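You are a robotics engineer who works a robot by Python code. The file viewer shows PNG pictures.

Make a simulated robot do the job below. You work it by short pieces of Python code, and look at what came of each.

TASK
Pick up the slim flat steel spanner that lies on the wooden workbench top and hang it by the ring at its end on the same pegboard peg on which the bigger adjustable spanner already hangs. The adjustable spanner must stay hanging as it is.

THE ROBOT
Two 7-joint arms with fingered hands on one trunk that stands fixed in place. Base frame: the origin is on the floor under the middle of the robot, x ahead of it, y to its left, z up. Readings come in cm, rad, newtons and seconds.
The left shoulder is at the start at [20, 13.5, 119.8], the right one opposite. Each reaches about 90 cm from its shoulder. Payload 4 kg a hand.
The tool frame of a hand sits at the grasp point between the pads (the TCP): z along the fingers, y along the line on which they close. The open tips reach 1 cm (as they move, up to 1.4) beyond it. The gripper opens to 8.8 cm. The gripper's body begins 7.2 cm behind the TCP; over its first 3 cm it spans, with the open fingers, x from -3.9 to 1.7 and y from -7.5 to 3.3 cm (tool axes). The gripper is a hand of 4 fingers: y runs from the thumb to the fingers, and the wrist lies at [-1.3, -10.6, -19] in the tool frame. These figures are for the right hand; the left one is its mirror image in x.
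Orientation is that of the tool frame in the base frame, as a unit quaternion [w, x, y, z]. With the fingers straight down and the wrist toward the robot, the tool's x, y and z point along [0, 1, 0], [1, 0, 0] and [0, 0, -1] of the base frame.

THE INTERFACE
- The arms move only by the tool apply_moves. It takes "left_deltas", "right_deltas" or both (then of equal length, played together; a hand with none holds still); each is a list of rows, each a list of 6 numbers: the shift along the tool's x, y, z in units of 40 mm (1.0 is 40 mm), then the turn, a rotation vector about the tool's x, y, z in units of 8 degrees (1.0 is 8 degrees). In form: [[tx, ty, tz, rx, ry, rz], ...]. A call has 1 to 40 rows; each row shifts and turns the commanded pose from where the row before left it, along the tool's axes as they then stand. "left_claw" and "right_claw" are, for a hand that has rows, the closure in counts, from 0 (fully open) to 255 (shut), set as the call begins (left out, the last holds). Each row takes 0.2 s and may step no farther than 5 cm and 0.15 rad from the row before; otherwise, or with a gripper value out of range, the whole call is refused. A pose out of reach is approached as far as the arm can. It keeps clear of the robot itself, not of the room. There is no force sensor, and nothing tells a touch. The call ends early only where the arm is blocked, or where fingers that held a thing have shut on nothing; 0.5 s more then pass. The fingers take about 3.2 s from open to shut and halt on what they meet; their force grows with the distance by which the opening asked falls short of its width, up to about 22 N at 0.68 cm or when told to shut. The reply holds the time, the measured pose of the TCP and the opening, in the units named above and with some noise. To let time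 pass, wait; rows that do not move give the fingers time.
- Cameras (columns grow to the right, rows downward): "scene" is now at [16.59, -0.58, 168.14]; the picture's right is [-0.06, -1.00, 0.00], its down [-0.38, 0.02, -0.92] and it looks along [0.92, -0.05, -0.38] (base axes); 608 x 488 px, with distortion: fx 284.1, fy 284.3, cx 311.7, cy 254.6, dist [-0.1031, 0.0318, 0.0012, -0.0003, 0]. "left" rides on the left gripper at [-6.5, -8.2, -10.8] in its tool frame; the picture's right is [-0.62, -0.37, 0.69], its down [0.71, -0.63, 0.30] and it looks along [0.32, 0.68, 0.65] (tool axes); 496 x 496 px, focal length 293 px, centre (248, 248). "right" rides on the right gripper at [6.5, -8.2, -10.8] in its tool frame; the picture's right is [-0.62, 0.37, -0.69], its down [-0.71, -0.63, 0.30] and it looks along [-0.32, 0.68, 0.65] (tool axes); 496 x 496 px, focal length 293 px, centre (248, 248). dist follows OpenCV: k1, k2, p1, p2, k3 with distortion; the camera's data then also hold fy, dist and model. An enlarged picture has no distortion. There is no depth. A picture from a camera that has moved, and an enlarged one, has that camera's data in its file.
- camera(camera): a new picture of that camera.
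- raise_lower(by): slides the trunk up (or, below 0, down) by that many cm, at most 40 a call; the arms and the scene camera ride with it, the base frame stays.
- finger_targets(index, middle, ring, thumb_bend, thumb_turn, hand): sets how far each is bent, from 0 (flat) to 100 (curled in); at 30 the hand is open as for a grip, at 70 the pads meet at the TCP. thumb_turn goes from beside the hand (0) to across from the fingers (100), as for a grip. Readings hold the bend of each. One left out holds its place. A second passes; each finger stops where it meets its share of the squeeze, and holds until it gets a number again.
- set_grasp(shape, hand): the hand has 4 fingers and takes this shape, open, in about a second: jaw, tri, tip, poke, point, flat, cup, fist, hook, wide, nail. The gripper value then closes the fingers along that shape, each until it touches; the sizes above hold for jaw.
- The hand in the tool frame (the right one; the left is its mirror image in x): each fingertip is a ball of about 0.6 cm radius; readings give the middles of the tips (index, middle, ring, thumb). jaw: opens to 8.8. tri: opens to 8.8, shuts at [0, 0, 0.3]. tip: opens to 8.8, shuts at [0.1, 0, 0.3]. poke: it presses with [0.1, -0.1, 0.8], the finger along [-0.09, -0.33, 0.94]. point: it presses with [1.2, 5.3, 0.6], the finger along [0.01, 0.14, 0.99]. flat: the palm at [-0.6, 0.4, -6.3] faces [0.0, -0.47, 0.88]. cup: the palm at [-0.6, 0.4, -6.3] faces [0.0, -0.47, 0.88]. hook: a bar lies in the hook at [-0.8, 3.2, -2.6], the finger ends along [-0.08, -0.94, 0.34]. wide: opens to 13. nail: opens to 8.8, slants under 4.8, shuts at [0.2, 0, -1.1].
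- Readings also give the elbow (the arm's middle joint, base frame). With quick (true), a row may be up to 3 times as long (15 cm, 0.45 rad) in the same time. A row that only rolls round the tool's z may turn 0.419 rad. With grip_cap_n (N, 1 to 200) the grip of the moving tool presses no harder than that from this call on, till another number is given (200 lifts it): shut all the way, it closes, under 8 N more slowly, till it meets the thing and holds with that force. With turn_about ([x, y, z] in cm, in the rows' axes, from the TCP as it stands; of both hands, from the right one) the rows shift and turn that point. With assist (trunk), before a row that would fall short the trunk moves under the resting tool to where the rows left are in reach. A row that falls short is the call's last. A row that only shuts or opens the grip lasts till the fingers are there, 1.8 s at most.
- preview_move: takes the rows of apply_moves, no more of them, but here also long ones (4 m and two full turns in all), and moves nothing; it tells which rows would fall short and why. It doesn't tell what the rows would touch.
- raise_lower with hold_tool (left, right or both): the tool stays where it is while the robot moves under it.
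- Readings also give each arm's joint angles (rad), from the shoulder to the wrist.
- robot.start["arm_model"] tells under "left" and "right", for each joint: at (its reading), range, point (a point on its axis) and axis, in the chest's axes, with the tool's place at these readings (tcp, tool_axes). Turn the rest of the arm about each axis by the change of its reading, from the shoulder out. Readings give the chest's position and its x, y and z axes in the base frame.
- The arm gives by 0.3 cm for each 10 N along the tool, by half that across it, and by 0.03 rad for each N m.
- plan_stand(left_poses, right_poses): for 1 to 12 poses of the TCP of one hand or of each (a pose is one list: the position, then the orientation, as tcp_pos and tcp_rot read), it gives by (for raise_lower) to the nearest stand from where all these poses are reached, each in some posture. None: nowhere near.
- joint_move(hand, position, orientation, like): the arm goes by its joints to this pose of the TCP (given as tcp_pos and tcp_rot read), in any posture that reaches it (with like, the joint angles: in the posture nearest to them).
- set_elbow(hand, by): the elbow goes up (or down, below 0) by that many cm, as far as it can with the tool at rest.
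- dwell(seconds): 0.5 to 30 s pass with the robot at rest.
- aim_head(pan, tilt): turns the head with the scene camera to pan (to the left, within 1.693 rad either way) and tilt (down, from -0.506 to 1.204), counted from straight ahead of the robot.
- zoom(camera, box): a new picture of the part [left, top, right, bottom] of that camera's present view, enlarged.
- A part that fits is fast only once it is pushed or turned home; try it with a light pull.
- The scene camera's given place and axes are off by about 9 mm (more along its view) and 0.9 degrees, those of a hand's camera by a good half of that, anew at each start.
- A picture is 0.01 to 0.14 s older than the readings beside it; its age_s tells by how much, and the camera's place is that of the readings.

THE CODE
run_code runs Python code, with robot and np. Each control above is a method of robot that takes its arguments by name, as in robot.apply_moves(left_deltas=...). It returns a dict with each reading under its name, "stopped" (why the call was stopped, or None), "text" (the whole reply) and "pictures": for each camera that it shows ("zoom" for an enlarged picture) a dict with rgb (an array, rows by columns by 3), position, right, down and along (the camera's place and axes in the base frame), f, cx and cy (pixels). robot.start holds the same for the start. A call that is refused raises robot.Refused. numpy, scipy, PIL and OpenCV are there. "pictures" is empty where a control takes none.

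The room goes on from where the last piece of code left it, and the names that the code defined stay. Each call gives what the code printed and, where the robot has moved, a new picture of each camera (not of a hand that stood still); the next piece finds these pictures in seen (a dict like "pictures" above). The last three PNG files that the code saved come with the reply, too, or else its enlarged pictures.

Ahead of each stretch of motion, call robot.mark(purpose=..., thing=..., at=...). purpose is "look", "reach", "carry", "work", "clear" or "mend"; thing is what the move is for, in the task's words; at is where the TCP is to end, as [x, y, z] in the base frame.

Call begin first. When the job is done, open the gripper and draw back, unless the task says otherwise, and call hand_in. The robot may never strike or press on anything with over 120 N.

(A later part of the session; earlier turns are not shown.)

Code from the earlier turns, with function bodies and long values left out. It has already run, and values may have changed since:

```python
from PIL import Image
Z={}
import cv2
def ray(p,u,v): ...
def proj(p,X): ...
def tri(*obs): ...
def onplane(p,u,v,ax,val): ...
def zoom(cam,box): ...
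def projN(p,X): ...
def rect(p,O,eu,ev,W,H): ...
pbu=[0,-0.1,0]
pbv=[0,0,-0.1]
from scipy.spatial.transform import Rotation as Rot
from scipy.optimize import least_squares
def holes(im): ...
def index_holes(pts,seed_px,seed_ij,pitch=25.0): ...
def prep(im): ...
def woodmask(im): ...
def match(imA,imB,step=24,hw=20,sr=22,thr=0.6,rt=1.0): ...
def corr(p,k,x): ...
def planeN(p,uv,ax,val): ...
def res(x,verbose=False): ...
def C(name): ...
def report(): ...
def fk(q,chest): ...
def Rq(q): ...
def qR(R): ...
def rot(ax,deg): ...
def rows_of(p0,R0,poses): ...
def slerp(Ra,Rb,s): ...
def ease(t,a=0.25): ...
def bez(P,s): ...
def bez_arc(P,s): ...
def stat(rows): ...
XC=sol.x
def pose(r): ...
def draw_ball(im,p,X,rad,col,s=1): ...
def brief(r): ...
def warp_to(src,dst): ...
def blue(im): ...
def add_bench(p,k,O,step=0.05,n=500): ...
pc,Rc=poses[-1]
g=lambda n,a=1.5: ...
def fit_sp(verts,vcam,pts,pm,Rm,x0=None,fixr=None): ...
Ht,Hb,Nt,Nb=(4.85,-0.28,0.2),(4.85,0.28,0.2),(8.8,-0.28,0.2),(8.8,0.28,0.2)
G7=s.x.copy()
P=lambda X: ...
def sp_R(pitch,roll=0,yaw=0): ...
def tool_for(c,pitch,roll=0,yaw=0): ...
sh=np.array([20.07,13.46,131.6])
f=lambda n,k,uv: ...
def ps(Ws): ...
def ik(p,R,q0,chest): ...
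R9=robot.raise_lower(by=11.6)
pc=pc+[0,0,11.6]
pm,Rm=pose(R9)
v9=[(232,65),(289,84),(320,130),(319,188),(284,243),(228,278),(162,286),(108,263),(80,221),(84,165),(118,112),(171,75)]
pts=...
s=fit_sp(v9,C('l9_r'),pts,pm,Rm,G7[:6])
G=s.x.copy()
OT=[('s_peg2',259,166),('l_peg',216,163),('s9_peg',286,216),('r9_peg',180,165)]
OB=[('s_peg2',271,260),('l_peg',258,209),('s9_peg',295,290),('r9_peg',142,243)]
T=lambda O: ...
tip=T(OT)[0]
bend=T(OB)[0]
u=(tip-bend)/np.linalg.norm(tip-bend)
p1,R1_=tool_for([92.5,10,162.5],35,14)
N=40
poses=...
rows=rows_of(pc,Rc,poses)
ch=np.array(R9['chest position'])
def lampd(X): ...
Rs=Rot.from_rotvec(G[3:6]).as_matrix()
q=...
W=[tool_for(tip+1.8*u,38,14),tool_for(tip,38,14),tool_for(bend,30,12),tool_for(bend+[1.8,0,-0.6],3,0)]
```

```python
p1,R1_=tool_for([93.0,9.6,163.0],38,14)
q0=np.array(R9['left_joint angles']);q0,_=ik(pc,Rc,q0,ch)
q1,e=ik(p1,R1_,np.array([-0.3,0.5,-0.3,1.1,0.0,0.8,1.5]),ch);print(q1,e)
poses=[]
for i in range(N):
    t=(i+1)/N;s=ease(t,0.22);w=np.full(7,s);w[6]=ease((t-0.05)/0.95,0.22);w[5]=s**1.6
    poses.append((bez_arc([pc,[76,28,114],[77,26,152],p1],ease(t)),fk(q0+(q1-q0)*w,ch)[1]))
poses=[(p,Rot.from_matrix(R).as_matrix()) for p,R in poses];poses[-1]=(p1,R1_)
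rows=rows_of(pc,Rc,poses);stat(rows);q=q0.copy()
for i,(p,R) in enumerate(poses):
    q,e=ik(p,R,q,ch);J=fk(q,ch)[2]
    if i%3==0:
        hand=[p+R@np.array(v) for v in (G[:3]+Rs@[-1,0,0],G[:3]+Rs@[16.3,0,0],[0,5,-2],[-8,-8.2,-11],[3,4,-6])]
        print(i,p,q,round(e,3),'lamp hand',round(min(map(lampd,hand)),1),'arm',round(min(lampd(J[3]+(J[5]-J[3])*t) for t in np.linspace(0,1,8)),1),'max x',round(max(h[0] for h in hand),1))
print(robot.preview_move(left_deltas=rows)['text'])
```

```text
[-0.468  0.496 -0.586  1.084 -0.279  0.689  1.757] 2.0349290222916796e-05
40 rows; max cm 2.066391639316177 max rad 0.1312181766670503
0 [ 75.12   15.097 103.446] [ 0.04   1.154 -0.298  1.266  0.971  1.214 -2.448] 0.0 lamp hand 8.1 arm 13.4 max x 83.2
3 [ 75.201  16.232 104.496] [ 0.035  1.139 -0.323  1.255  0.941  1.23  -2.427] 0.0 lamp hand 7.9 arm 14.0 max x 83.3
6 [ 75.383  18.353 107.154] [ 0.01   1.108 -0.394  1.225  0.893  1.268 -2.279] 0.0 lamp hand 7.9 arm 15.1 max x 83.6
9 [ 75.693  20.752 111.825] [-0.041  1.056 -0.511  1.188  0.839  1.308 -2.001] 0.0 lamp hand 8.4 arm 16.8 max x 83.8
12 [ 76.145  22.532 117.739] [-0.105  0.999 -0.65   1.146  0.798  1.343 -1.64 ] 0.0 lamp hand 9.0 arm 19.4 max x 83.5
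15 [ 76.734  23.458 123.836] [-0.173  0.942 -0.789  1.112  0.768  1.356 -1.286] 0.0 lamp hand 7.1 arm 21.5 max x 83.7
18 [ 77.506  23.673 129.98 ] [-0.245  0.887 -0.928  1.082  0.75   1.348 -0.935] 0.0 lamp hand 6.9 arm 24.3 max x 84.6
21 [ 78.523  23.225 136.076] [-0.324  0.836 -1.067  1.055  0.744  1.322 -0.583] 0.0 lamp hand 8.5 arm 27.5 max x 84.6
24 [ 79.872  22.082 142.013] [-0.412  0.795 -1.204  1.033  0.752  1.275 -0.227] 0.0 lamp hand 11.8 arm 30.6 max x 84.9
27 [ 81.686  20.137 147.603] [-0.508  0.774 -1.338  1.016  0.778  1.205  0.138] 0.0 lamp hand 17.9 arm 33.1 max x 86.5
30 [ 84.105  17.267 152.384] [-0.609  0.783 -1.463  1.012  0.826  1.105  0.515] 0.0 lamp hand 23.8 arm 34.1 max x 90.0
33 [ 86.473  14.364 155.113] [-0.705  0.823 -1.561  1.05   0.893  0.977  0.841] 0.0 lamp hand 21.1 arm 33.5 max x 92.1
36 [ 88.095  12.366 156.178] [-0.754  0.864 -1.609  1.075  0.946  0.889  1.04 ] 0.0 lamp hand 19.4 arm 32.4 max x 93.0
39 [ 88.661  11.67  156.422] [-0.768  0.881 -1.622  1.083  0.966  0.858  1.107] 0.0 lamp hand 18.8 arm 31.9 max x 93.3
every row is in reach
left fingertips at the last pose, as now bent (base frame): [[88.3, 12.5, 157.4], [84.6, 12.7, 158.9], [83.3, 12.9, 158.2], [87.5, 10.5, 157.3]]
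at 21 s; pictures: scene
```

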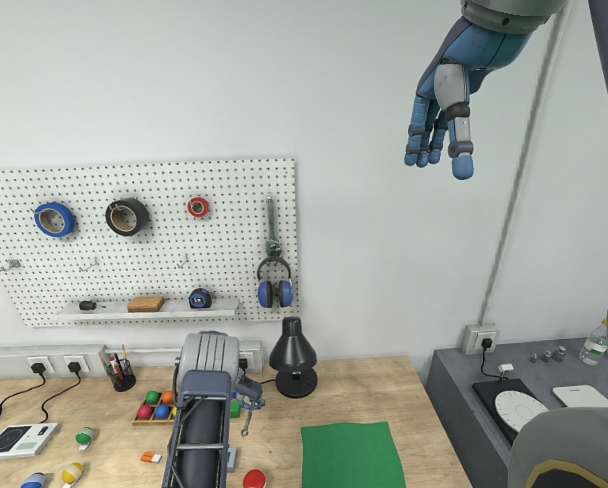

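```python
robot.mark(purpose='carry',thing='slim flat steel spanner',at=[float(v) for v in p1])
R10=robot.apply_moves(left_deltas=rows);pc,Rc=poses[-1];brief(R10)
Z['l10_r']=zoom('left',[340,125,430,215]);Z['l10_f']=zoom('left',[190,220,330,360]);Z['s10']=zoom('scene',[205,165,305,245]);Z['r10']=zoom('right',[150,0,260,110])
Image.fromarray(np.hstack([g('l10_r',1.3),g('l10_f',1.6)])).save('a.png')
Image.fromarray(np.hstack([g('s10',1),g('r10',1.1)[:486]])).save('b.png')
```

```text
stopped None
time 29.0
left_tcp_pos [88.75, 11.39, 156.31]
left_tcp_rot [0.426, 0.153, 0.889, -0.067]
left_finger_gap 0.67
left_bend [74.0, 100.0, 100.0, 50.0, 100.0]
left_fingertips [[-0.36, 0.85, -0.94], [0.71, -0.16, -4.78], [2.15, -0.36, -5.36], [-0.11, -1.28, -1.06]]
left_joint angles [-0.771, 0.873, -1.613, 1.077, 0.942, 0.857, 1.119]
left_elbow [42.2, -2.97, 154.67]
chest position [20.16, -0.06, 131.38]
meas-cmd [ 0.089 -0.28  -0.112] [0.387 0.216 0.041]
at 29 s; pictures: scene, left, a.png, b.png
```

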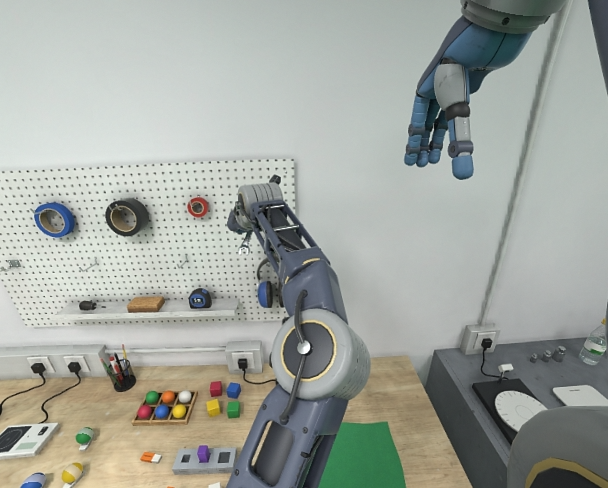

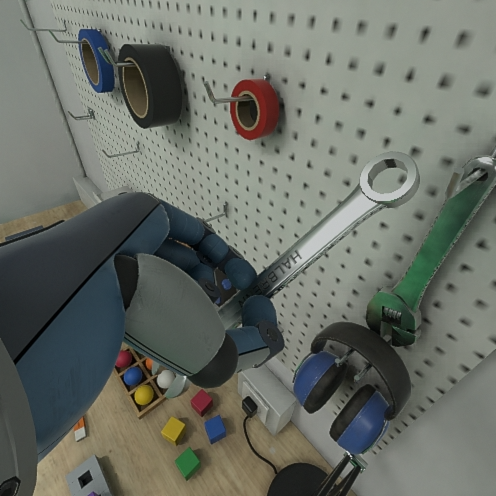

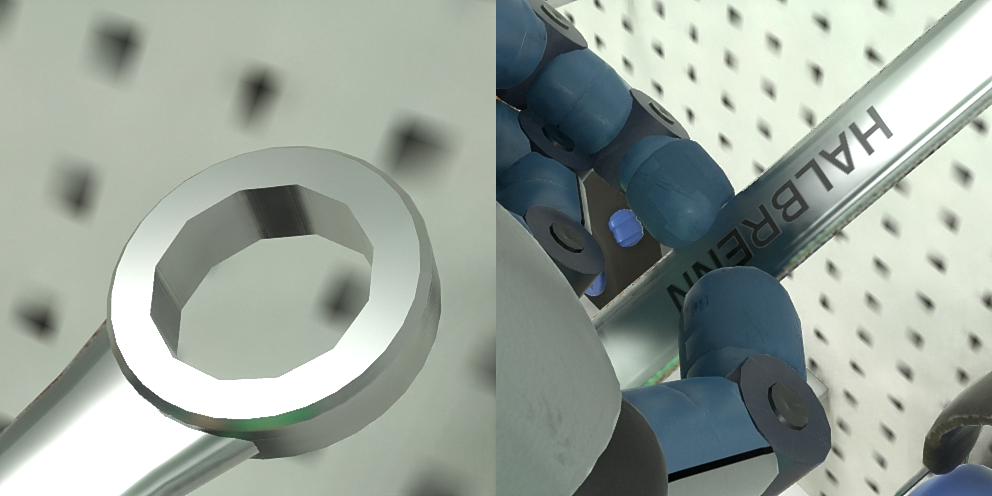

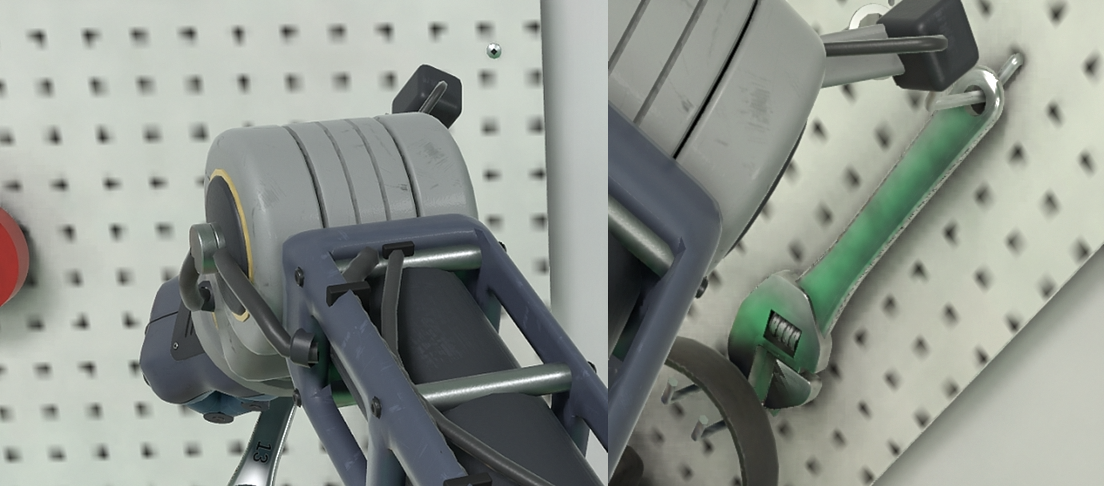

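```python
zb,xb,y0,z0,ph,pv,yaw=XC[18:25];ph=pv=2.54
def HX(ij): return np.c_[xb+0*ij[:,0],y0-ij[:,0]*ph,z0-ij[:,1]*pv]
def shift(p,e):
    R=np.stack([p['right'],p['down'],p['along']],1);U,_,V=np.linalg.svd(R);R=U@V
    q=dict(p);q['position']=p['position']+e[:3];q['right'],q['down'],q['along']=(Rot.from_rotvec(e[3:]).as_matrix()@R).T
    return q
def localize(p,k='left',save=None):
    q0=corr(p,k,XC);q=q0;O=np.array([xb,45,178.]);e=np.zeros(6)
    for it in range(2):
        im=rect(q,O,pbu,pbv,480,640);pts=holes(im)
        X=O+pts[:,:1]*np.array(pbu)+pts[:,1:]*np.array(pbv)
        ij=np.c_[(y0-X[:,1])/ph,(z0-X[:,2])/pv];d=ij-np.round(ij);ok=np.abs(d-np.median(d,0)).max(1)<(0.2 if it==0 else 0.07)
        uv=projN(q,X[ok]);ij=np.round(ij[ok]);Xh=HX(ij);dist=np.linalg.norm(Xh-q['position'],axis=1)[:,None]
        f=lambda e:np.r_[((projN(shift(q0,e),Xh)-uv)/q['f']*dist/0.05).ravel(),e[:3]/0.3,e[3:]/0.01]
        s=least_squares(f,e,loss='soft_l1',x_scale='jac');e=s.x;q=shift(q0,e)
    print('holes',ok.sum(),'rms',s.fun.std()*0.05,'shift',e[:3],np.degrees(e[3:]),'sd',np.sqrt(np.diag(np.linalg.inv(s.jac.T@s.jac)))[:3])
    if save: Image.fromarray(im).save(save)
    return q
def like(z,q):
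    z=dict(z)
    for k in ('position','right','down','along'): z[k]=q[k]
    return z
L10=robot.camera(camera='left')['pictures']['left'];Q10=localize(L10,save='b.png')
Z['l10_p']=zoom('left',[426,138,496,208])
im=g('l10_p',1.5);P10=like(Z['l10_p'],Q10)
for X in (tip,bend): draw_ball(im,P10,X,0.22,(255,0,0))
Image.fromarray(np.hstack([im,g('l10_p',1.5)])).save('a.png')
Z['s10_j']=zoom('scene',[226,226,266,258]);Image.fromarray(g('s10_j',1)).save('c.png')
```

```text
holes 146 rms 0.03937831316009758 shift [-0.198  0.329 -0.047] [ 0.226  0.055 -0.13 ] sd [0.025 0.02  0.02 ]
at 29 s; pictures: b.png, a.png, c.png
```

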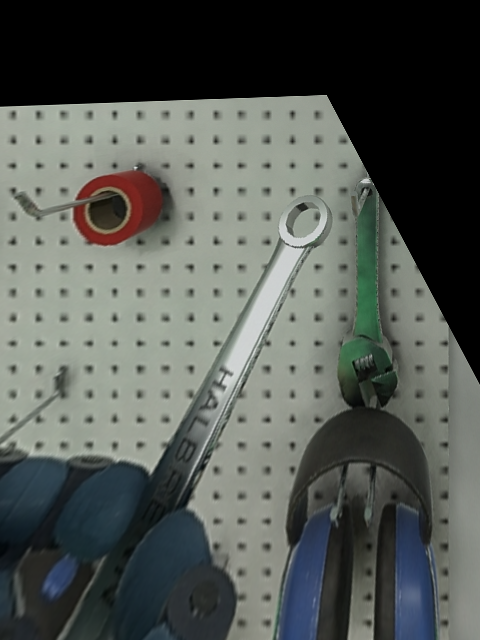

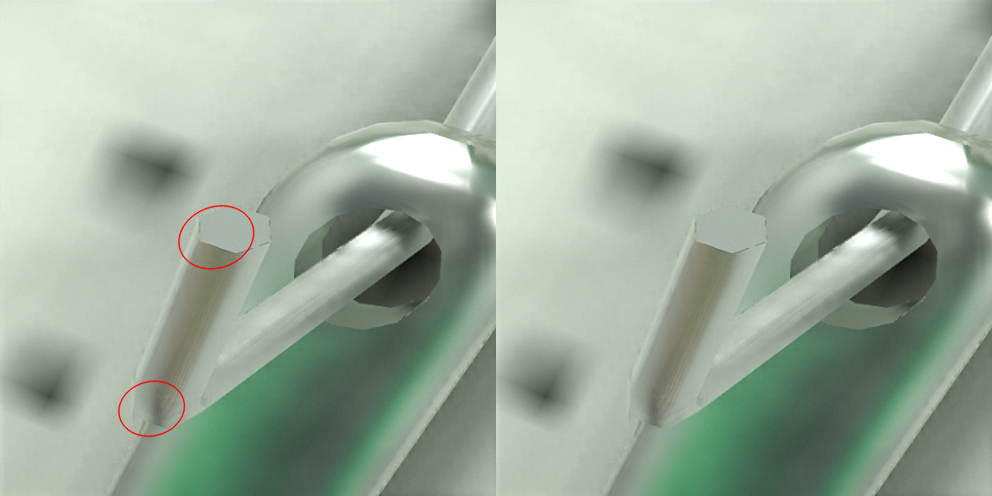

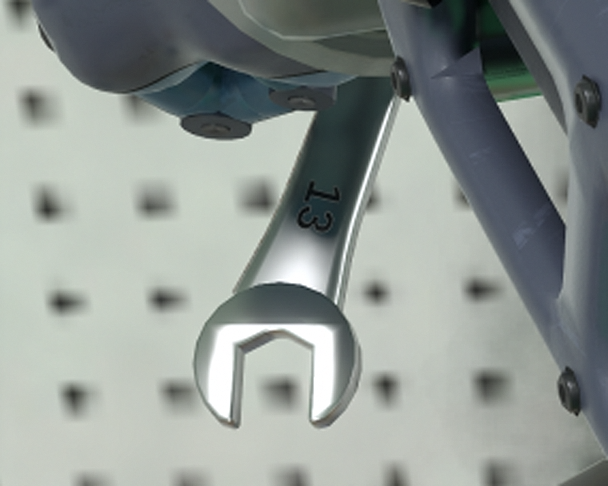

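```python
def loc_zoom(n):
    q=C(n);O=np.array([xb,20,172.]);im=rect(q,O,pbu,pbv,220,220);pts=holes(im)
    X=O+pts[:,:1]*np.array(pbu)+pts[:,1:]*np.array(pbv)
    ij=np.c_[(y0-X[:,1])/ph,(z0-X[:,2])/pv];ok=np.abs(ij-np.round(ij)).max(1)<0.2
    d=(HX(np.round(ij[ok]))-X[ok]).mean(0);print(n,ok.sum(),d)
    q=dict(q);q['position']=q['position']+d;return q
LZ={n:loc_zoom(n) for n in ('s_peg2','l_peg','s9_peg','r9_peg')}
def triw(obs):
    A=np.zeros((3,3));b=np.zeros(3);rs=[]
    for p,u_,v_,s_ in obs:
        o,d=ray(p,u_,v_);M=np.eye(3)-np.outer(d,d);A+=M/s_**2;b+=M@o/s_**2;rs.append((o,M))
    X=np.linalg.solve(A,b)
    return X,np.array([np.linalg.norm(M@(X-o)) for o,M in rs]),np.sqrt(np.diag(np.linalg.inv(A)))
OTs=[(LZ[n],a,b,0.06) for n,a,b in OT]+[(P10,235,229,0.03)]
OBs=[(LZ[n],a,b,0.08) for n,a,b in OB]+[(P10,170,400,0.05)]
OAs=[(LZ[n],a,b,0.08) for n,a,b in [('s_peg2',298,245),('l_peg',224,193),('s9_peg',318,242),('r9_peg',250,219)]]+[(P10,365,255,0.08)]
print('tip',triw(OTs));print('bend',triw(OBs));print('adj',triw(OAs))
def fit2(cam,near,far,pts,pm,Rm,x0,rr=0.755):
    def rs(x):
        R=Rm@Rot.from_rotvec(x[3:6]).as_matrix();t=pm+Rm@x[:3];r=[[(x[6]-0.85)/0.05]]
        for D,zz in ((near,0),(far,x[6])):
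            for k,uv in D.items():
                a=np.radians(150+30*k);r.append((projN(cam,t+R@[rr*np.cos(a),rr*np.sin(a),zz])-uv)/1.5)
        for c_,P,uv,s in pts: r.append((projN(c_,t+R@np.array(P))-uv)/s)
        return np.concatenate(r)
    s=least_squares(rs,np.r_[x0[:6],0.85]);print('fit',s.x[:3],np.degrees(s.x[3:6]),'th',s.x[6],'cost',s.cost,'sd',np.sqrt(np.diag(np.linalg.inv(s.jac.T@s.jac))))
    return s.x
pm,Rm=pose(R10)
near=dict(enumerate([(300,184),(349,206),(374,248),(369,300),(334,348),(278,377),(217,380),(170,357),(149,315),(155,263),(188,217),(242,189)]))
far={0:(312,235),11:(261,239),10:(211,268),9:(181,312)}
pts=[(C('l10_f'),Ht,(397,134),3),(C('l10_f'),Hb,(376,107),3),(C('l10_f'),Nb,(171,288),3)]
for rr in (0.745,0.755,0.765):
    G10=fit2(C('l10_r'),near,far,pts,pm,Rm,G,rr);print(rr,'shank at pinch',G10[:3]+Rot.from_rotvec(G10[3:6]).apply([7.8,0,0.42]))
Image.fromarray(np.hstack([g('l1_ring',2),cv2.resize(g('l3_f',1.6)[80:204,295:419],(496,496),interpolation=cv2.INTER_CUBIC)])).save('a.png')
```

```text
s_peg2 11 [0.    0.005 0.042]
l_peg 15 [0.    0.031 0.029]
s9_peg 10 [0.    0.009 0.035]
r9_peg 1 [ 0.    -0.258  0.016]
tip (array([ 99.056,   8.159, 161.756]), array([0.007, 0.009, 0.013, 0.017, 0.007]), array([0.156, 0.03 , 0.051]))
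bend (array([100.266,   8.189, 159.868]), array([0.005, 0.014, 0.037, 0.061, 0.009]), array([0.203, 0.04 , 0.072]))
adj (array([105.448,   8.176, 159.671]), array([0.045, 0.045, 0.087, 0.006, 0.083]), array([0.26 , 0.044, 0.076]))
fit [-8.186 -0.984 -0.615] [-14.09    3.304   4.449] th 0.9372534181376952 cost 21.544672811815218 sd [0.006 0.023 0.032 0.011 0.005 0.003 0.03 ]
0.745 shank at pinch [-0.402 -0.337 -0.727]
fit [-8.198 -0.931 -0.542] [-13.404   3.661   4.325] th 0.9194932400195289 cost 16.462069523953378 sd [0.006 0.023 0.032 0.011 0.005 0.003 0.029]
0.755 shank at pinch [-0.413 -0.308 -0.695]
fit [-8.209 -0.878 -0.469] [-12.733   4.01    4.203] th 0.9029080245832584 cost 15.085991674703637 sd [0.006 0.023 0.032 0.011 0.005 0.003 0.028]
0.765 shank at pinch [-0.423 -0.278 -0.664]
at 29 s; pictures: a.png
```

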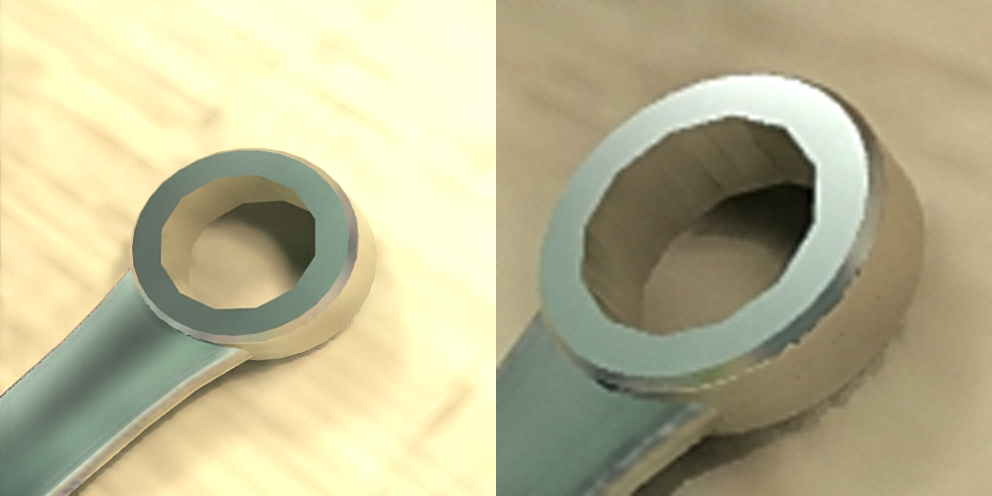

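```python
G=fit2(C('l10_r'),near,far,pts,pm,Rm,G,0.757);TH=0.9
tip=triw(OTs)[0];bend=triw(OBs)[0];u=(tip-bend);u[1]=0;u/=np.linalg.norm(u)
def camR(q):
    R=np.stack([q['right'],q['down'],q['along']],1);U,_,V=np.linalg.svd(R);return U@V
c10=C('l10_r');CT_R=Rm.T@camR(c10);CT_p=Rm.T@(c10['position']-pm);print(CT_p)
def tool_from(q):
    R=camR(q)@CT_R.T;return q['position']-R@CT_p,R
def ring_of(p,R):
    Rs=Rot.from_rotvec(G[3:6]).as_matrix();return p+R@(G[:3]+Rs@[0,0,TH/2]),R@Rs
pb,Rb=tool_from(Q10);print('ring now',ring_of(pb,Rb)[0])
p2,R2_=tool_for(tip+1.5*u,40,12);print(np.linalg.norm(p2+R2_@[1.3,-10.6,-19]-sh))
N=8
poses=[(bez_arc([pb,(pb+p2)/2+[0.8,-0.3,0.9],p2],ease((i+1)/N,0.35)),slerp(Rb,R2_,ease((i+1)/N,0.35))) for i in range(N)]
def go(pb,Rb,poses,purpose,**kw):
    global pc,Rc
    rows=rows_of(pb,Rb,poses);stat(rows)
    pe=pc+Rc@(Rb.T@(poses[-1][0]-pb));Re=Rc@Rb.T@poses[-1][1]
    t=robot.preview_move(left_deltas=rows)['text'];assert t.startswith('every row'),t
    robot.mark(purpose=purpose,thing='slim flat steel spanner',at=[float(v) for v in pe])
    r=robot.apply_moves(left_deltas=rows,**kw);pc,Rc=pe,Re;brief(r);return r
R11=go(pb,Rb,poses,'carry')
def look(tag,box=[345,135,455,245]):
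    L=robot.camera(camera='left')['pictures']['left'];Q=localize(L)
    Z['l'+tag+'_r']=zoom('left',box);Z['l'+tag+'_f']=zoom('left',[190,220,330,360]);P=like(Z['l'+tag+'_r'],Q)
    pb,Rb=tool_from(Q);c,Rw=ring_of(pb,Rb);print('ring',c,'rel tip',c-tip,'axis',Rw[:,2],'down',Rw[:,0])
    im=cv2.resize(g('l'+tag+'_r',1.2),None,fx=2,fy=2,interpolation=cv2.INTER_CUBIC)
    for X in (tip,bend): draw_ball(im,P,X,0.02,(255,0,0),2)
    a=np.radians(150+30*np.arange(12))
    for zz,col in ((-TH/2,(0,0,255)),(TH/2,(255,0,255))):
        for V in np.c_[0.757*np.cos(a),0.757*np.sin(a),zz+0*a]: draw_ball(im,P,c+Rw@V,0.012,col,2)
    Image.fromarray(im).save('a.png')
    return Q,P,pb,Rb
Q11,P11,pb,Rb=look('11')
Z['r11']=zoom('right',[190,0,250,60]);Image.fromarray(np.hstack([g('r11',1.1),g('l11_f',1.5)])).save('b.png')
```

```text
fit [-8.2   -0.92  -0.527] [-13.268   3.732   4.301] th 0.9160802886286105 cost 15.893454941813824 sd [0.006 0.023 0.032 0.011 0.005 0.003 0.029]
[ -6.515  -8.644 -11.211]
ring now [ 93.045   9.209 162.677]
66.72484554052936
8 rows; max cm 1.0623314136498458 max rad 0.018463620284646338
stopped None
time 31.1
left_tcp_pos [93.76, 9.73, 156.64]
left_tcp_rot [0.439, 0.107, 0.888, -0.081]
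left_finger_gap 0.67
left_bend [75.0, 100.0, 100.0, 50.0, 100.0]
left_fingertips [[-0.27, 0.67, -1.14], [0.71, -0.16, -4.78], [2.15, -0.36, -5.36], [-0.21, -1.35, -1.04]]
left_joint angles [-0.518, 0.972, -1.583, 0.627, 0.935, 1.045, 1.461]
left_elbow [47.69, 2.09, 151.68]
chest position [20.17, -0.06, 131.38]
meas-cmd [-0.025 -0.161  0.023] [0.219 0.058 0.146]
holes 121 rms 0.031965453685776024 shift [-0.238  0.421 -0.066] [ 0.065 -0.004 -0.115] sd [0.024 0.017 0.019]
ring [ 98.101   8.244 163.083] rel tip [-0.955  0.084  1.328] axis [ 0.768  0.001 -0.641] down [-0.627  0.205 -0.751]
at 31 s; pictures: scene, left, a.png, b.png
```

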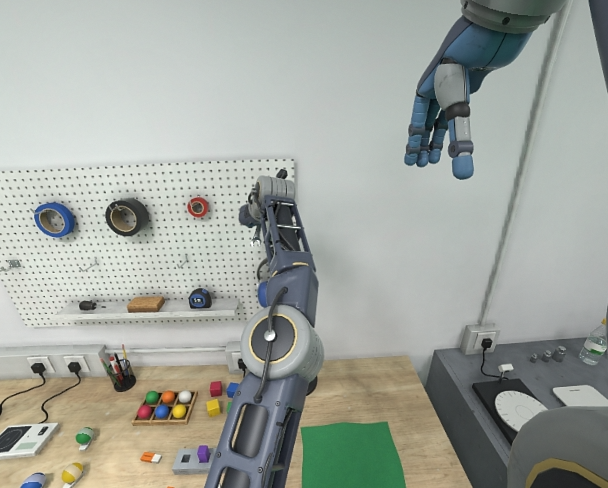

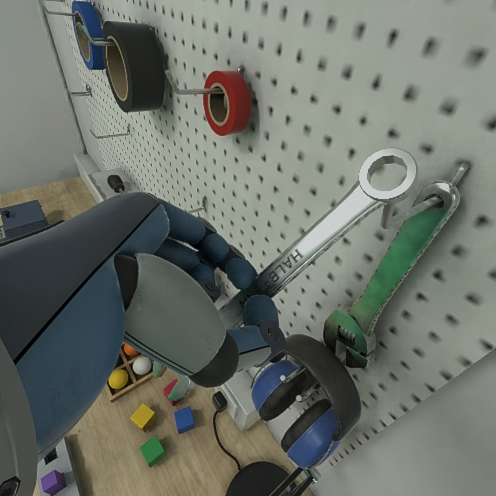

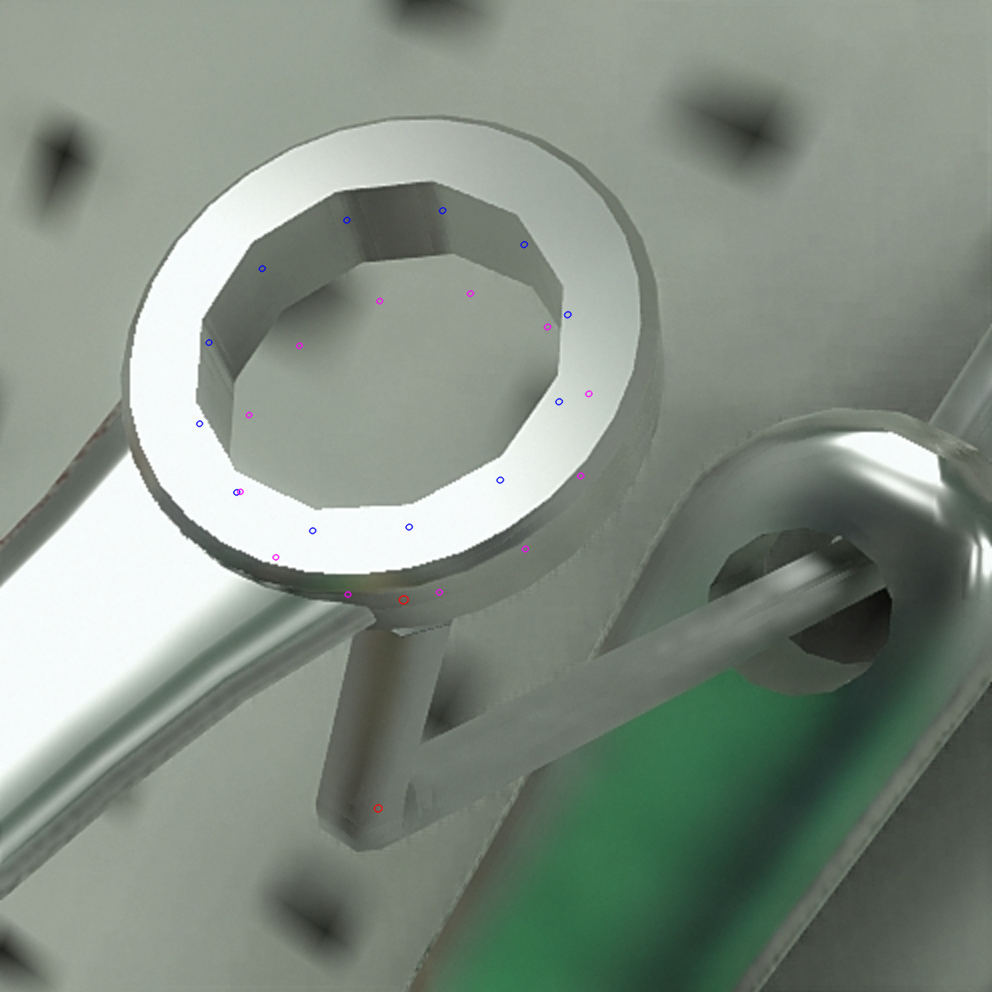

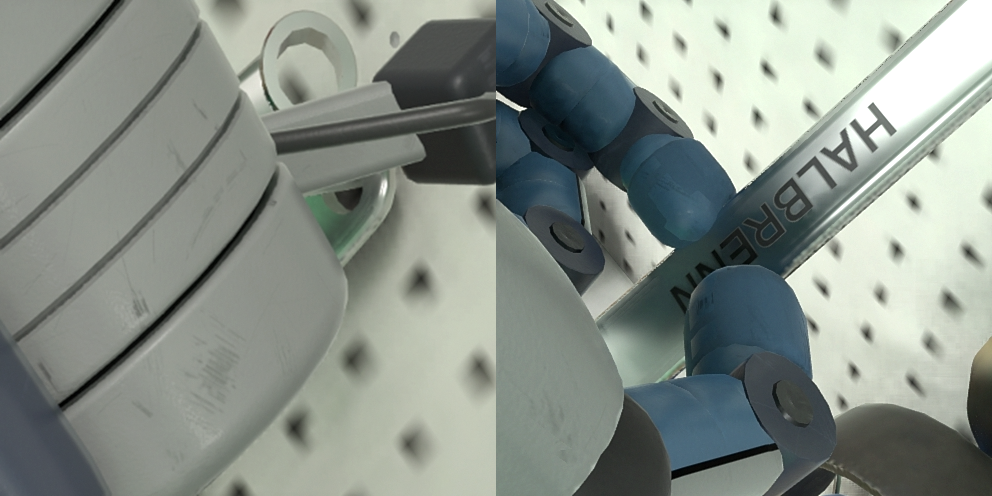

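```python
h2=lambda D:{k:np.array(v)/2+0.25 for k,v in D.items()}
near=h2(dict(enumerate([(433,181),(517,214),(563,286),(558,376),(501,456),(409,504),(314,508),(235,469),(196,397),(202,317),(253,241),(337,191)])))
far=h2({0:(452,253),11:(361,262),10:(283,309),9:(235,379),1:(532,286)})
F11=like(Z['l11_f'],Q11)
pts=[(F11,Ht,(401,130),3),(F11,Hb,(378,102),3),(F11,Nb,(175,289),3)]
G=fit2(P11,near,far,pts,pb,Rb,G,0.757)
c,Rw=ring_of(pb,Rb);print(c,c-tip,'off line',(c-tip)-u*((c-tip)@u),Rw[:,2])
qr=dict(C('r11'));qr['position']=qr['position']+[0,-0.258,0.016]
print('right cam check',projN(qr,c-Rw[:,2]*TH/2),'seen (311,61); px per cm',qr['f']/((c-qr['position'])@qr['along']))
OBs2=OBs+[(P11,372/2,808/2,0.05)];print(triw(OBs2))
adj=triw(OAs+[(P11,800/2,608/2,0.08)])[0];print(adj,(adj-bend)/np.linalg.norm(adj-bend))
def peg_pts():
    return np.r_[[tip+(bend-tip)*t for t in np.linspace(0,1,30)],[bend+(adj-bend)*t for t in np.linspace(0,1,70)]]
def clearance(c,Rw):
    P=(peg_pts()-c)@Rw;rad=np.hypot(P[:,0],P[:,1])
    dr=np.maximum(np.maximum(0.73-rad,rad-1.08),0);dz=np.maximum(np.abs(P[:,2])-TH/2,0)
    return np.hypot(dr,dz).min()-0.23
v=(adj-bend)/np.linalg.norm(adj-bend)
path=[(tip+0.7*u,40,12),(tip,40,12),(tip-0.7*u,39,12),(bend+0.8*u,36,11),(bez([bend+0.8*u,bend,bend,bend+0.8*v],0.25),33,10),(bez([bend+0.8*u,bend,bend,bend+0.8*v],0.5),29,9),(bez([bend+0.8*u,bend,bend,bend+0.8*v],0.75),24,8),(bend+0.8*v,19,6),(bend+1.4*v,10,3),(bend+1.8*v,3,0)]
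for c_,pi,ro in path: print(c_,pi,round(clearance(c_,sp_R(pi,ro)),2))
```

```text
fit [-8.274 -0.834 -0.562] [-17.473   2.924   3.328] th 0.8684933784559467 cost 3.6064005365534024 sd [0.007 0.025 0.034 0.012 0.006 0.003 0.033]
[ 98.147   8.357 163.168] [-0.91   0.198  1.413] off line [-0.004  0.198 -0.002] [ 0.78   0.071 -0.621]
right cam check [309.976  66.709] seen (311,61); px per cm 45.33332989402306
(array([100.216,   8.189, 159.883]), array([0.012, 0.017, 0.032, 0.062, 0.017, 0.015]), array([0.132, 0.035, 0.059]))
[105.377   8.153 159.672] [ 0.999 -0.007 -0.038]
[ 98.679   8.159 162.345] 40 0.33
[ 99.056   8.159 161.756] 40 0.33
[ 99.434   8.159 161.166] 39 0.32
[ 99.834   8.189 160.541] 36 0.29
[100.096   8.189 160.151] 33 0.26
[100.312   8.188 159.948] 29 0.28
[100.596   8.187 159.865] 24 0.29
[101.065   8.183 159.837] 19 0.34
[101.665   8.179 159.814] 10 0.43
[102.064   8.176 159.799] 3 0.49
at 31 s; pictures: none, as the robot has not moved
```

```python
def pose_c(c_,Rw_):
    Rs=Rot.from_rotvec(G[3:6]).as_matrix();Rt=Rw_@Rs.T
    return np.array(c_,float)-Rt@(G[:3]+Rs@[0,0,TH/2]),Rt
Rt=sp_R(39,12)
poses=[pose_c(tip+d*u+[0,dy,0],slerp(Rw,Rt,s)) for d,dy,s in ((1.45,0.05,0.1),(1.1,0,0.25),(0.7,0,0.4),(0.3,0,0.5),(-0.1,0.01,0.55),(-0.45,0.01,0.6),(-0.75,0.01,0.6))]
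R12=go(pb,Rb,poses,'work')
Q12,P12,pb,Rb=look('12',[335,115,445,225])
Z['r12']=zoom('right',[190,0,250,60]);Image.fromarray(np.hstack([g('r12',1.1),g('l12_f',1.5)])).save('b.png')
```

```text
7 rows; max cm 0.4057913932877347 max rad 0.011286372963163082
stopped None
time 32.7
left_tcp_pos [95.11, 9.74, 154.62]
left_tcp_rot [0.438, 0.122, 0.885, -0.098]
left_finger_gap 0.67
left_bend [75.0, 100.0, 100.0, 50.0, 100.0]
left_fingertips [[-0.27, 0.67, -1.14], [0.71, -0.16, -4.78], [2.15, -0.36, -5.36], [-0.21, -1.35, -1.04]]
left_joint angles [-0.499, 0.99, -1.531, 0.641, 0.965, 0.997, 1.421]
left_elbow [48.17, 2.24, 151.07]
chest position [20.17, -0.06, 131.38]
meas-cmd [-0.028 -0.025  0.046] [ 0.151 -0.223  0.114]
holes 112 rms 0.03869709824731316 shift [-0.108  0.396 -0.132] [ 0.055 -0.082 -0.147] sd [0.025 0.017 0.02 ]
ring [ 99.471   8.199 161.154] rel tip [ 0.415  0.04  -0.601] axis [ 0.78   0.026 -0.625] down [-0.617  0.199 -0.762]
at 33 s; pictures: scene, left, a.png, b.png
```

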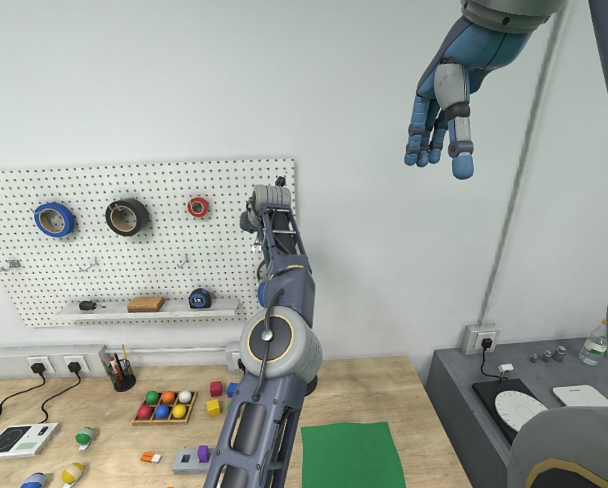

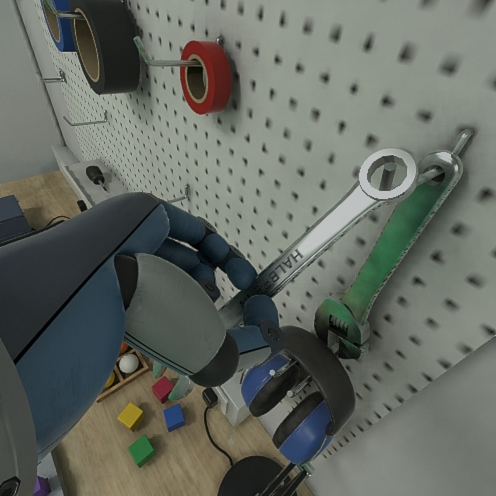

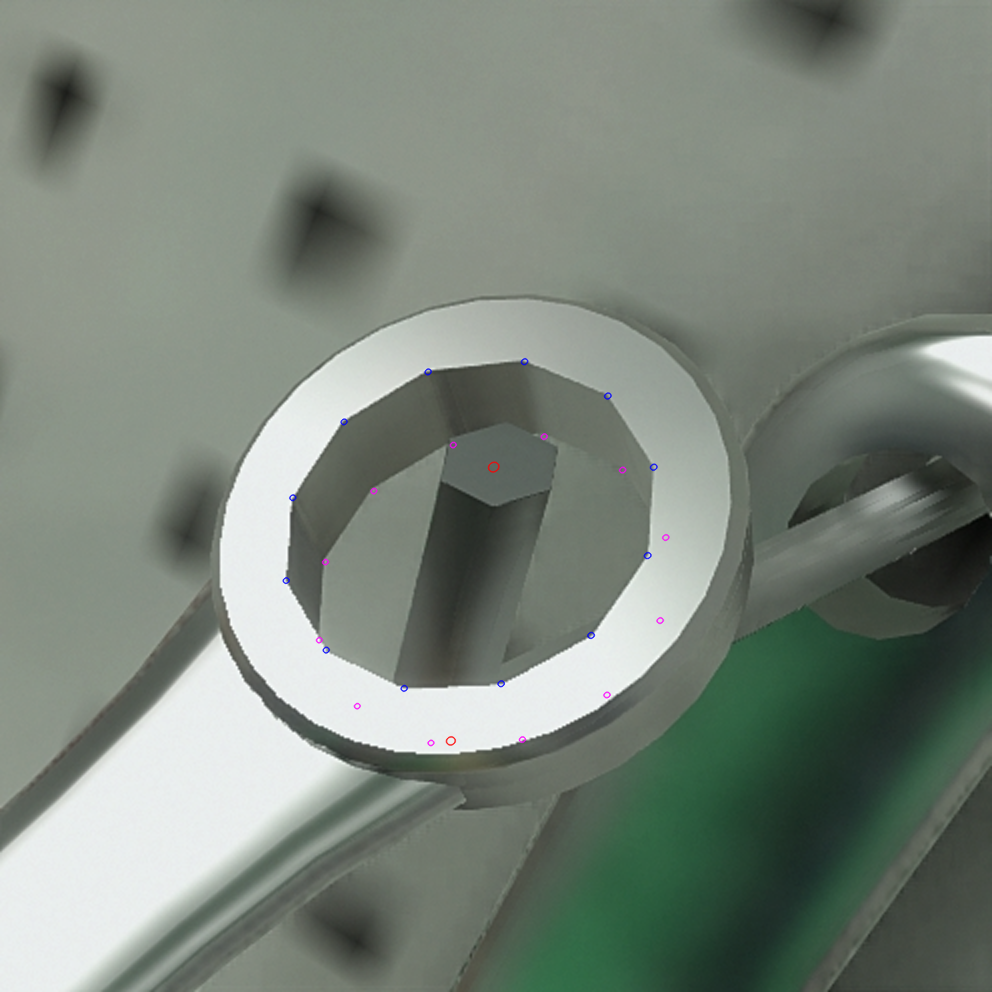

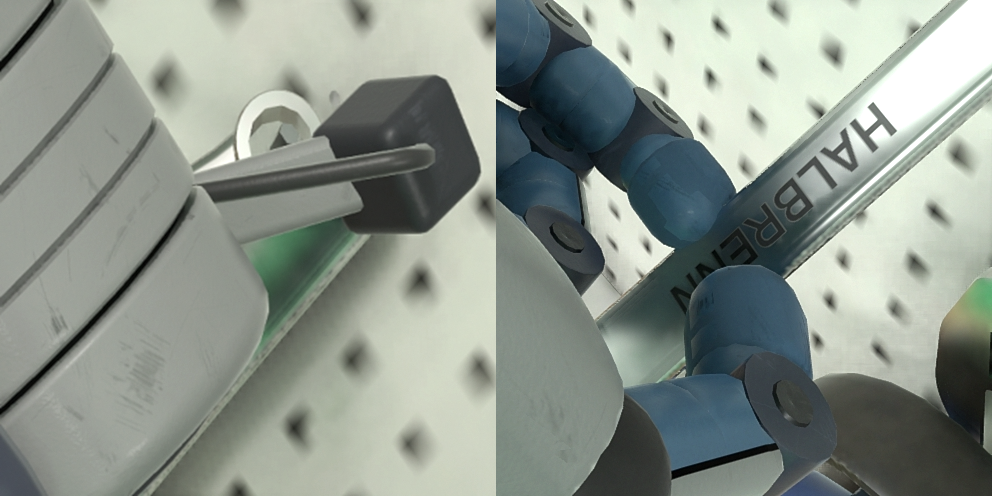

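```python
tip=triw(OTs+[(P12,499/2+.25,464/2+.25,0.03)])[0];bend=triw(OBs2)[0];print(tip,bend)
u=(tip-bend);u[1]=0;u/=np.linalg.norm(u);v=(adj-bend)/np.linalg.norm(adj-bend)
c,Rw=ring_of(pb,Rb)
B=[bend+0.8*u,bend,bend,bend+0.8*v]
path=[(bend+1.3*u,38.5,11.7),(bend+1.0*u,37.5,11.2),(bend+0.7*u,36,10.6),(bez(B,0.25),33.5,9.8),(bez(B,0.5),30,8.8),(bez(B,0.75),26,7.6),(bend+0.6*v,22,6.4),(bend+0.85*v,18,5.2),(bend+1.1*v,14,4),(bend+1.3*v+[0,0,-0.03],10,2.8),(bend+1.5*v+[0,0,-0.08],6.5,1.7),(bend+1.65*v+[0,0,-0.16],3.5,0.9),(bend+1.75*v+[0,0,-0.24],1.5,0.3),(bend+1.8*v+[0,0,-0.3],0.5,0)]
poses=[pose_c(c_,sp_R(pi,ro,1)) for c_,pi,ro in path]
q=np.array(R12['left_joint angles']);Rs=Rot.from_rotvec(G[3:6]).as_matrix()
for (p,R),(c_,pi,ro) in zip(poses,path):
    q,e=ik(p,R,q,ch)
    print(c_,pi,round(clearance(c_,sp_R(pi,ro,1)),2),q,'tail',p+R@(G[:3]+Rs@[16.3,0,.4]),'knuckle x',round(max((p+R@np.array(k))[0] for k in ([0,2.4,-0.5],[0,4.2,-2],[3,3.8,-2.5])),1))
```

```text
[ 99.107   8.165 161.745] [100.216   8.189 159.883]
[ 99.551   8.189 161.   ] 38.5 0.29 [-0.513  0.988 -1.52   0.682  0.975  0.973  1.394] tail [ 89.519  11.32  148.54 ] knuckle x 95.4
[ 99.704   8.189 160.743] 37.5 0.28 [-0.528  0.995 -1.523  0.711  0.981  0.942  1.398] tail [ 89.877  11.184 148.088] knuckle x 95.6
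[ 99.857   8.189 160.485] 36 0.26 [-0.549  1.004 -1.525  0.75   0.989  0.898  1.402] tail [ 90.349  11.022 147.552] knuckle x 96.0
[100.055   8.189 160.173] 33.5 0.24 [-0.577  1.017 -1.528  0.805  1.006  0.828  1.407] tail [ 91.101  10.807 146.806] knuckle x 96.4
[100.264   8.188 159.965] 30 0.27 [-0.606  1.035 -1.529  0.863  1.03   0.739  1.417] tail [ 92.125  10.54  146.04 ] knuckle x 97.0
[100.546   8.186 159.88 ] 26 0.27 [-0.624  1.058 -1.53   0.902  1.06   0.648  1.441] tail [ 93.382  10.218 145.38 ] knuckle x 97.8
[100.815   8.185 159.859] 22 0.31 [-0.633  1.083 -1.53   0.927  1.089  0.565  1.47 ] tail [ 94.67    9.895 144.859] knuckle x 98.6
[101.065   8.183 159.848] 18 0.35 [-0.637  1.11  -1.532  0.94   1.118  0.486  1.506] tail [ 95.976   9.572 144.426] knuckle x 99.4
[101.315   8.181 159.838] 14 0.39 [-0.634  1.141 -1.537  0.941  1.145  0.414  1.551] tail [ 97.313   9.249 144.073] knuckle x 100.2
[101.514   8.18  159.8  ] 10 0.4 [-0.628  1.176 -1.548  0.934  1.17   0.346  1.606] tail [ 98.625   8.926 143.776] knuckle x 100.9
[101.714   8.178 159.742] 6.5 0.39 [-0.616  1.214 -1.571  0.916  1.187  0.297  1.674] tail [ 99.812   8.629 143.559] knuckle x 101.6
[101.864   8.177 159.656] 3.5 0.33 [-0.604  1.251 -1.602  0.897  1.199  0.259  1.743] tail [100.815   8.415 143.391] knuckle x 102.2
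[101.964   8.177 159.572] 1.5 0.25 [-0.594  1.28  -1.632  0.88   1.205  0.24   1.803] tail [101.486   8.254 143.279] knuckle x 102.6
[102.014   8.176 159.51 ] 0.5 0.19 [-0.588  1.296 -1.651  0.87   1.207  0.232  1.838] tail [101.822   8.173 143.211] knuckle x 102.8
at 33 s; pictures: none, as the robot has not moved
```

```python
R13=go(pb,Rb,poses,'work')
Q13,P13,pb,Rb=look('13',[320,85,450,215])
Z['r13']=zoom('right',[160,0,260,100]);Z['s13']=zoom('scene',[245,185,295,225]);Image.fromarray(np.hstack([g('r13',1.1)[:486],g('s13',1.0)])).save('b.png')
```

```text
14 rows; max cm 0.8800226744111911 max rad 0.07288586711496987
stopped None
time 35.9
left_tcp_pos [102.91, 7.88, 151.5]
left_tcp_rot [0.715, 0.078, 0.683, -0.125]
left_finger_gap 0.61
left_bend [75.0, 100.0, 100.0, 50.0, 100.0]
left_fingertips [[-0.26, 0.79, -1.08], [0.71, -0.16, -4.78], [2.15, -0.36, -5.36], [-0.21, -1.35, -1.04]]
left_joint angles [-0.579, 1.304, -1.681, 0.843, 1.189, 0.257, 1.894]
left_elbow [50.92, -2.47, 141.37]
chest position [20.17, -0.06, 131.38]
meas-cmd [ 0.066 -0.197  0.119] [-0.019 -0.051 -0.106]
holes 102 rms 0.030732381651029723 shift [-0.189  0.386 -0.279] [0.195 0.051 0.004] sd [0.021 0.016 0.019]
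ring [102.149   8.036 159.511] rel tip [ 3.041 -0.128 -2.234] axis [ 1.     0.018 -0.008] down [-0.008 -0.004 -1.   ]
at 36 s; pictures: scene, left, a.png, b.png
```

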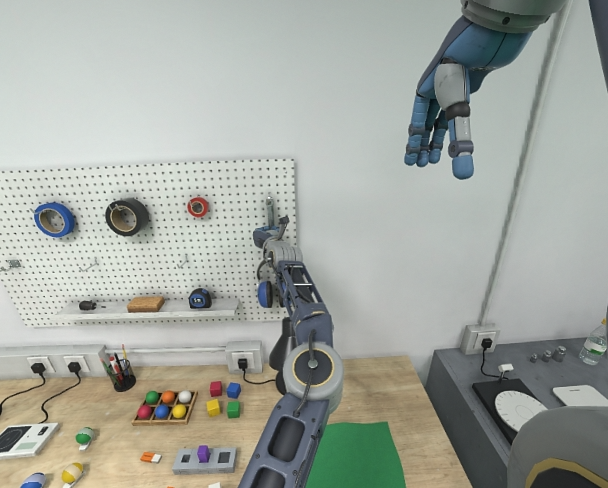

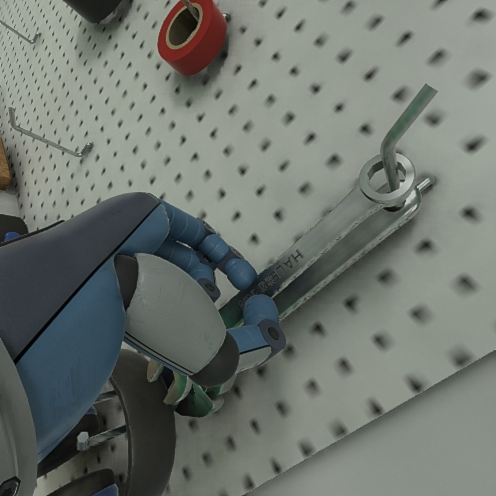

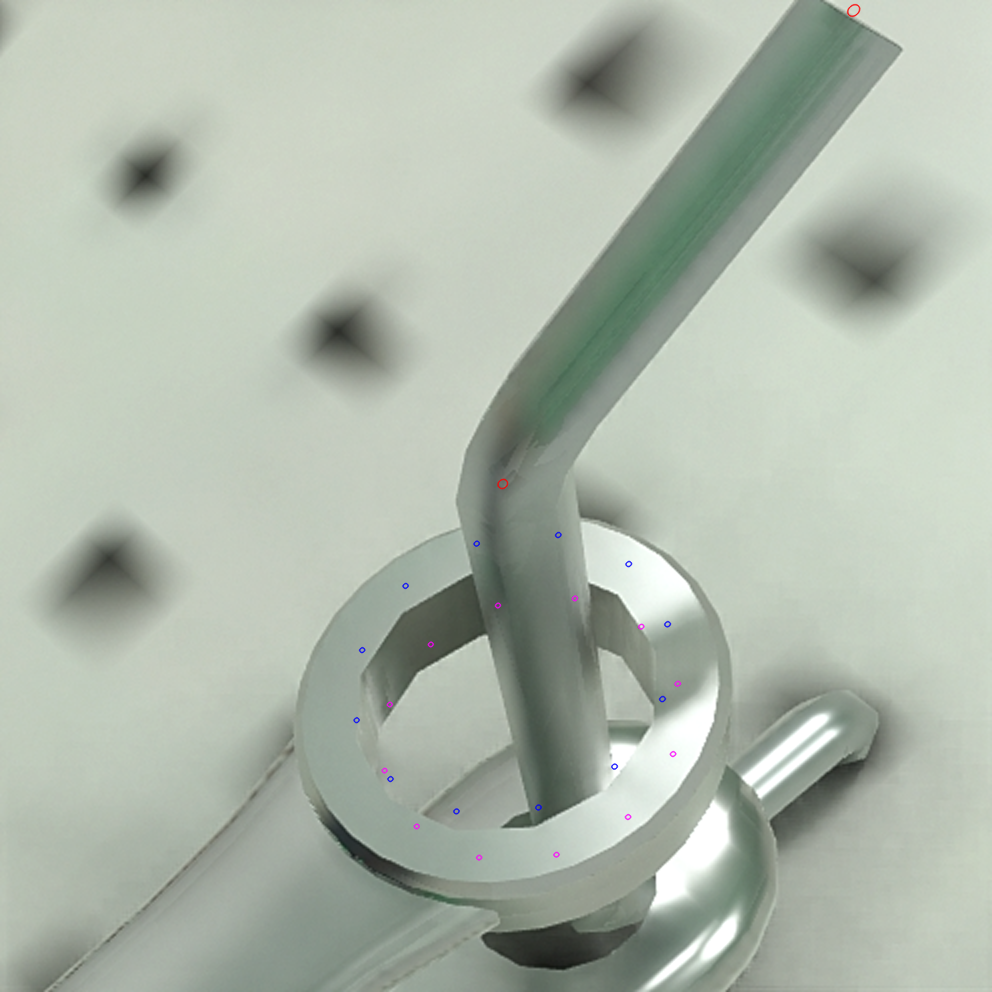

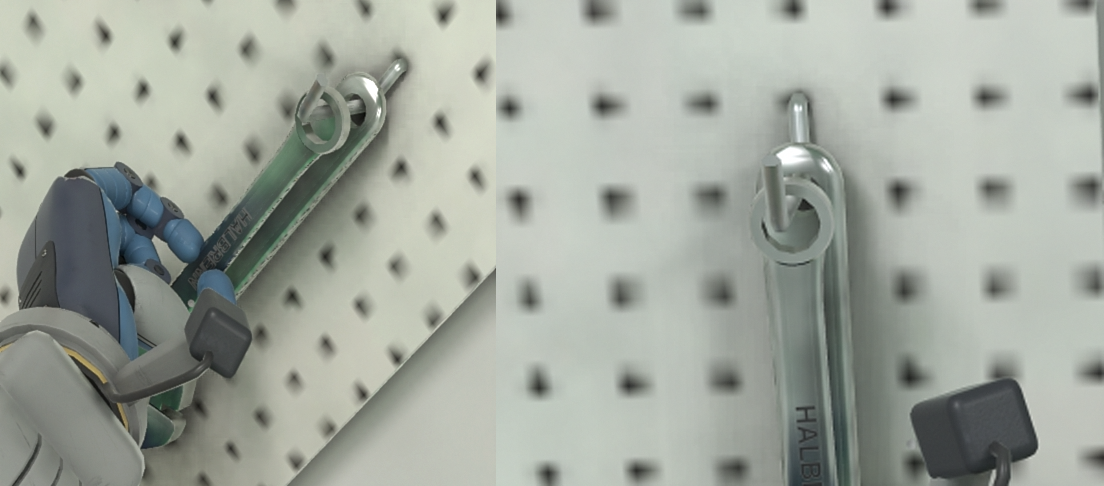

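```python
near=h2({1:(616,593),2:(656,652),3:(654,725),5:(534,826),6:(455,829),9:(360,675),10:(401,613)})
far=h2({10:(416,673),1:(622,657)})
G13=G.copy();Rs=Rot.from_rotvec(G[3:6]).as_matrix()
F13=like(Z['l13_f'],Q13)
pts=[(F13,Nb,projN(F13,pb+Rb@(G[:3]+Rs@np.array(Nb))),4)]
G=fit2(P13,near,far,pts,pb,Rb,G,0.757)
c,Rw=ring_of(pb,Rb);pk=bend+v*(c[0]-bend[0])/v[0];print(c,pk,c-pk,Rw[:,2],Rw[:,0])
d=pk+[0,0,-0.48]-c;print(d)
assert np.linalg.norm(d)<0.4
R14=go(pb,Rb,[(pb+0.6*d,Rb),(pb+d,Rb)],'carry')
robot.mark(purpose='clear',thing='slim flat steel spanner',at=[float(x) for x in pc])
R15=robot.apply_moves(left_deltas=[[0,0,0,0,0,0]],left_claw=150);brief(R15)
Z['r15']=zoom('right',[160,0,260,100]);Z['s15']=zoom('scene',[245,185,295,225]);Image.fromarray(np.hstack([g('r15',1.1)[:486],g('s15',1.0)])).save('b.png')
```

```text
fit [-8.228 -0.608 -0.128] [-18.354   5.993   2.09 ] th 0.871150834832784 cost 1.8072036748743932 sd [0.012 0.044 0.063 0.016 0.011 0.006 0.041]
[102.629   8.134 159.449] [102.629   8.172 159.784] [ 0.    -0.038 -0.335] [ 0.997  0.031 -0.065] [-0.064 -0.019 -0.998]
[ 0.     0.038 -0.145]
2 rows; max cm 0.09000772047965455 max rad 0.0
stopped None
time 36.5
left_tcp_pos [102.91, 7.88, 151.37]
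left_tcp_rot [0.715, 0.077, 0.683, -0.125]
left_finger_gap 0.62
left_bend [74.0, 100.0, 100.0, 50.0, 100.0]
left_fingertips [[-0.34, 0.75, -1.0], [0.71, -0.16, -4.78], [2.15, -0.36, -5.36], [-0.19, -1.21, -1.08]]
left_joint angles [-0.578, 1.304, -1.681, 0.84, 1.189, 0.255, 1.895]
left_elbow [51.26, -2.22, 141.34]
chest position [20.17, -0.06, 131.38]
meas-cmd [ 0.066 -0.234  0.135] [-0.101 -0.037 -0.028]
stopped None
time 38.0
left_tcp_pos [103.11, 8.02, 151.38]
left_tcp_rot [0.715, 0.078, 0.684, -0.125]
left_finger_gap 3.66
left_bend [62.0, 93.0, 95.0, 42.0, 100.0]
left_fingertips [[-0.11, 2.4, -1.11], [0.7, -0.24, -4.0], [2.07, -0.63, -4.72], [-0.19, -2.51, -1.16]]
left_joint angles [-0.578, 1.306, -1.679, 0.841, 1.189, 0.255, 1.894]
left_elbow [51.26, -2.22, 141.34]
chest position [20.17, -0.07, 131.38]
meas-cmd [ 0.266 -0.094  0.145] [-0.004  0.03  -0.097]
at 38 s; pictures: scene, left, b.png
```

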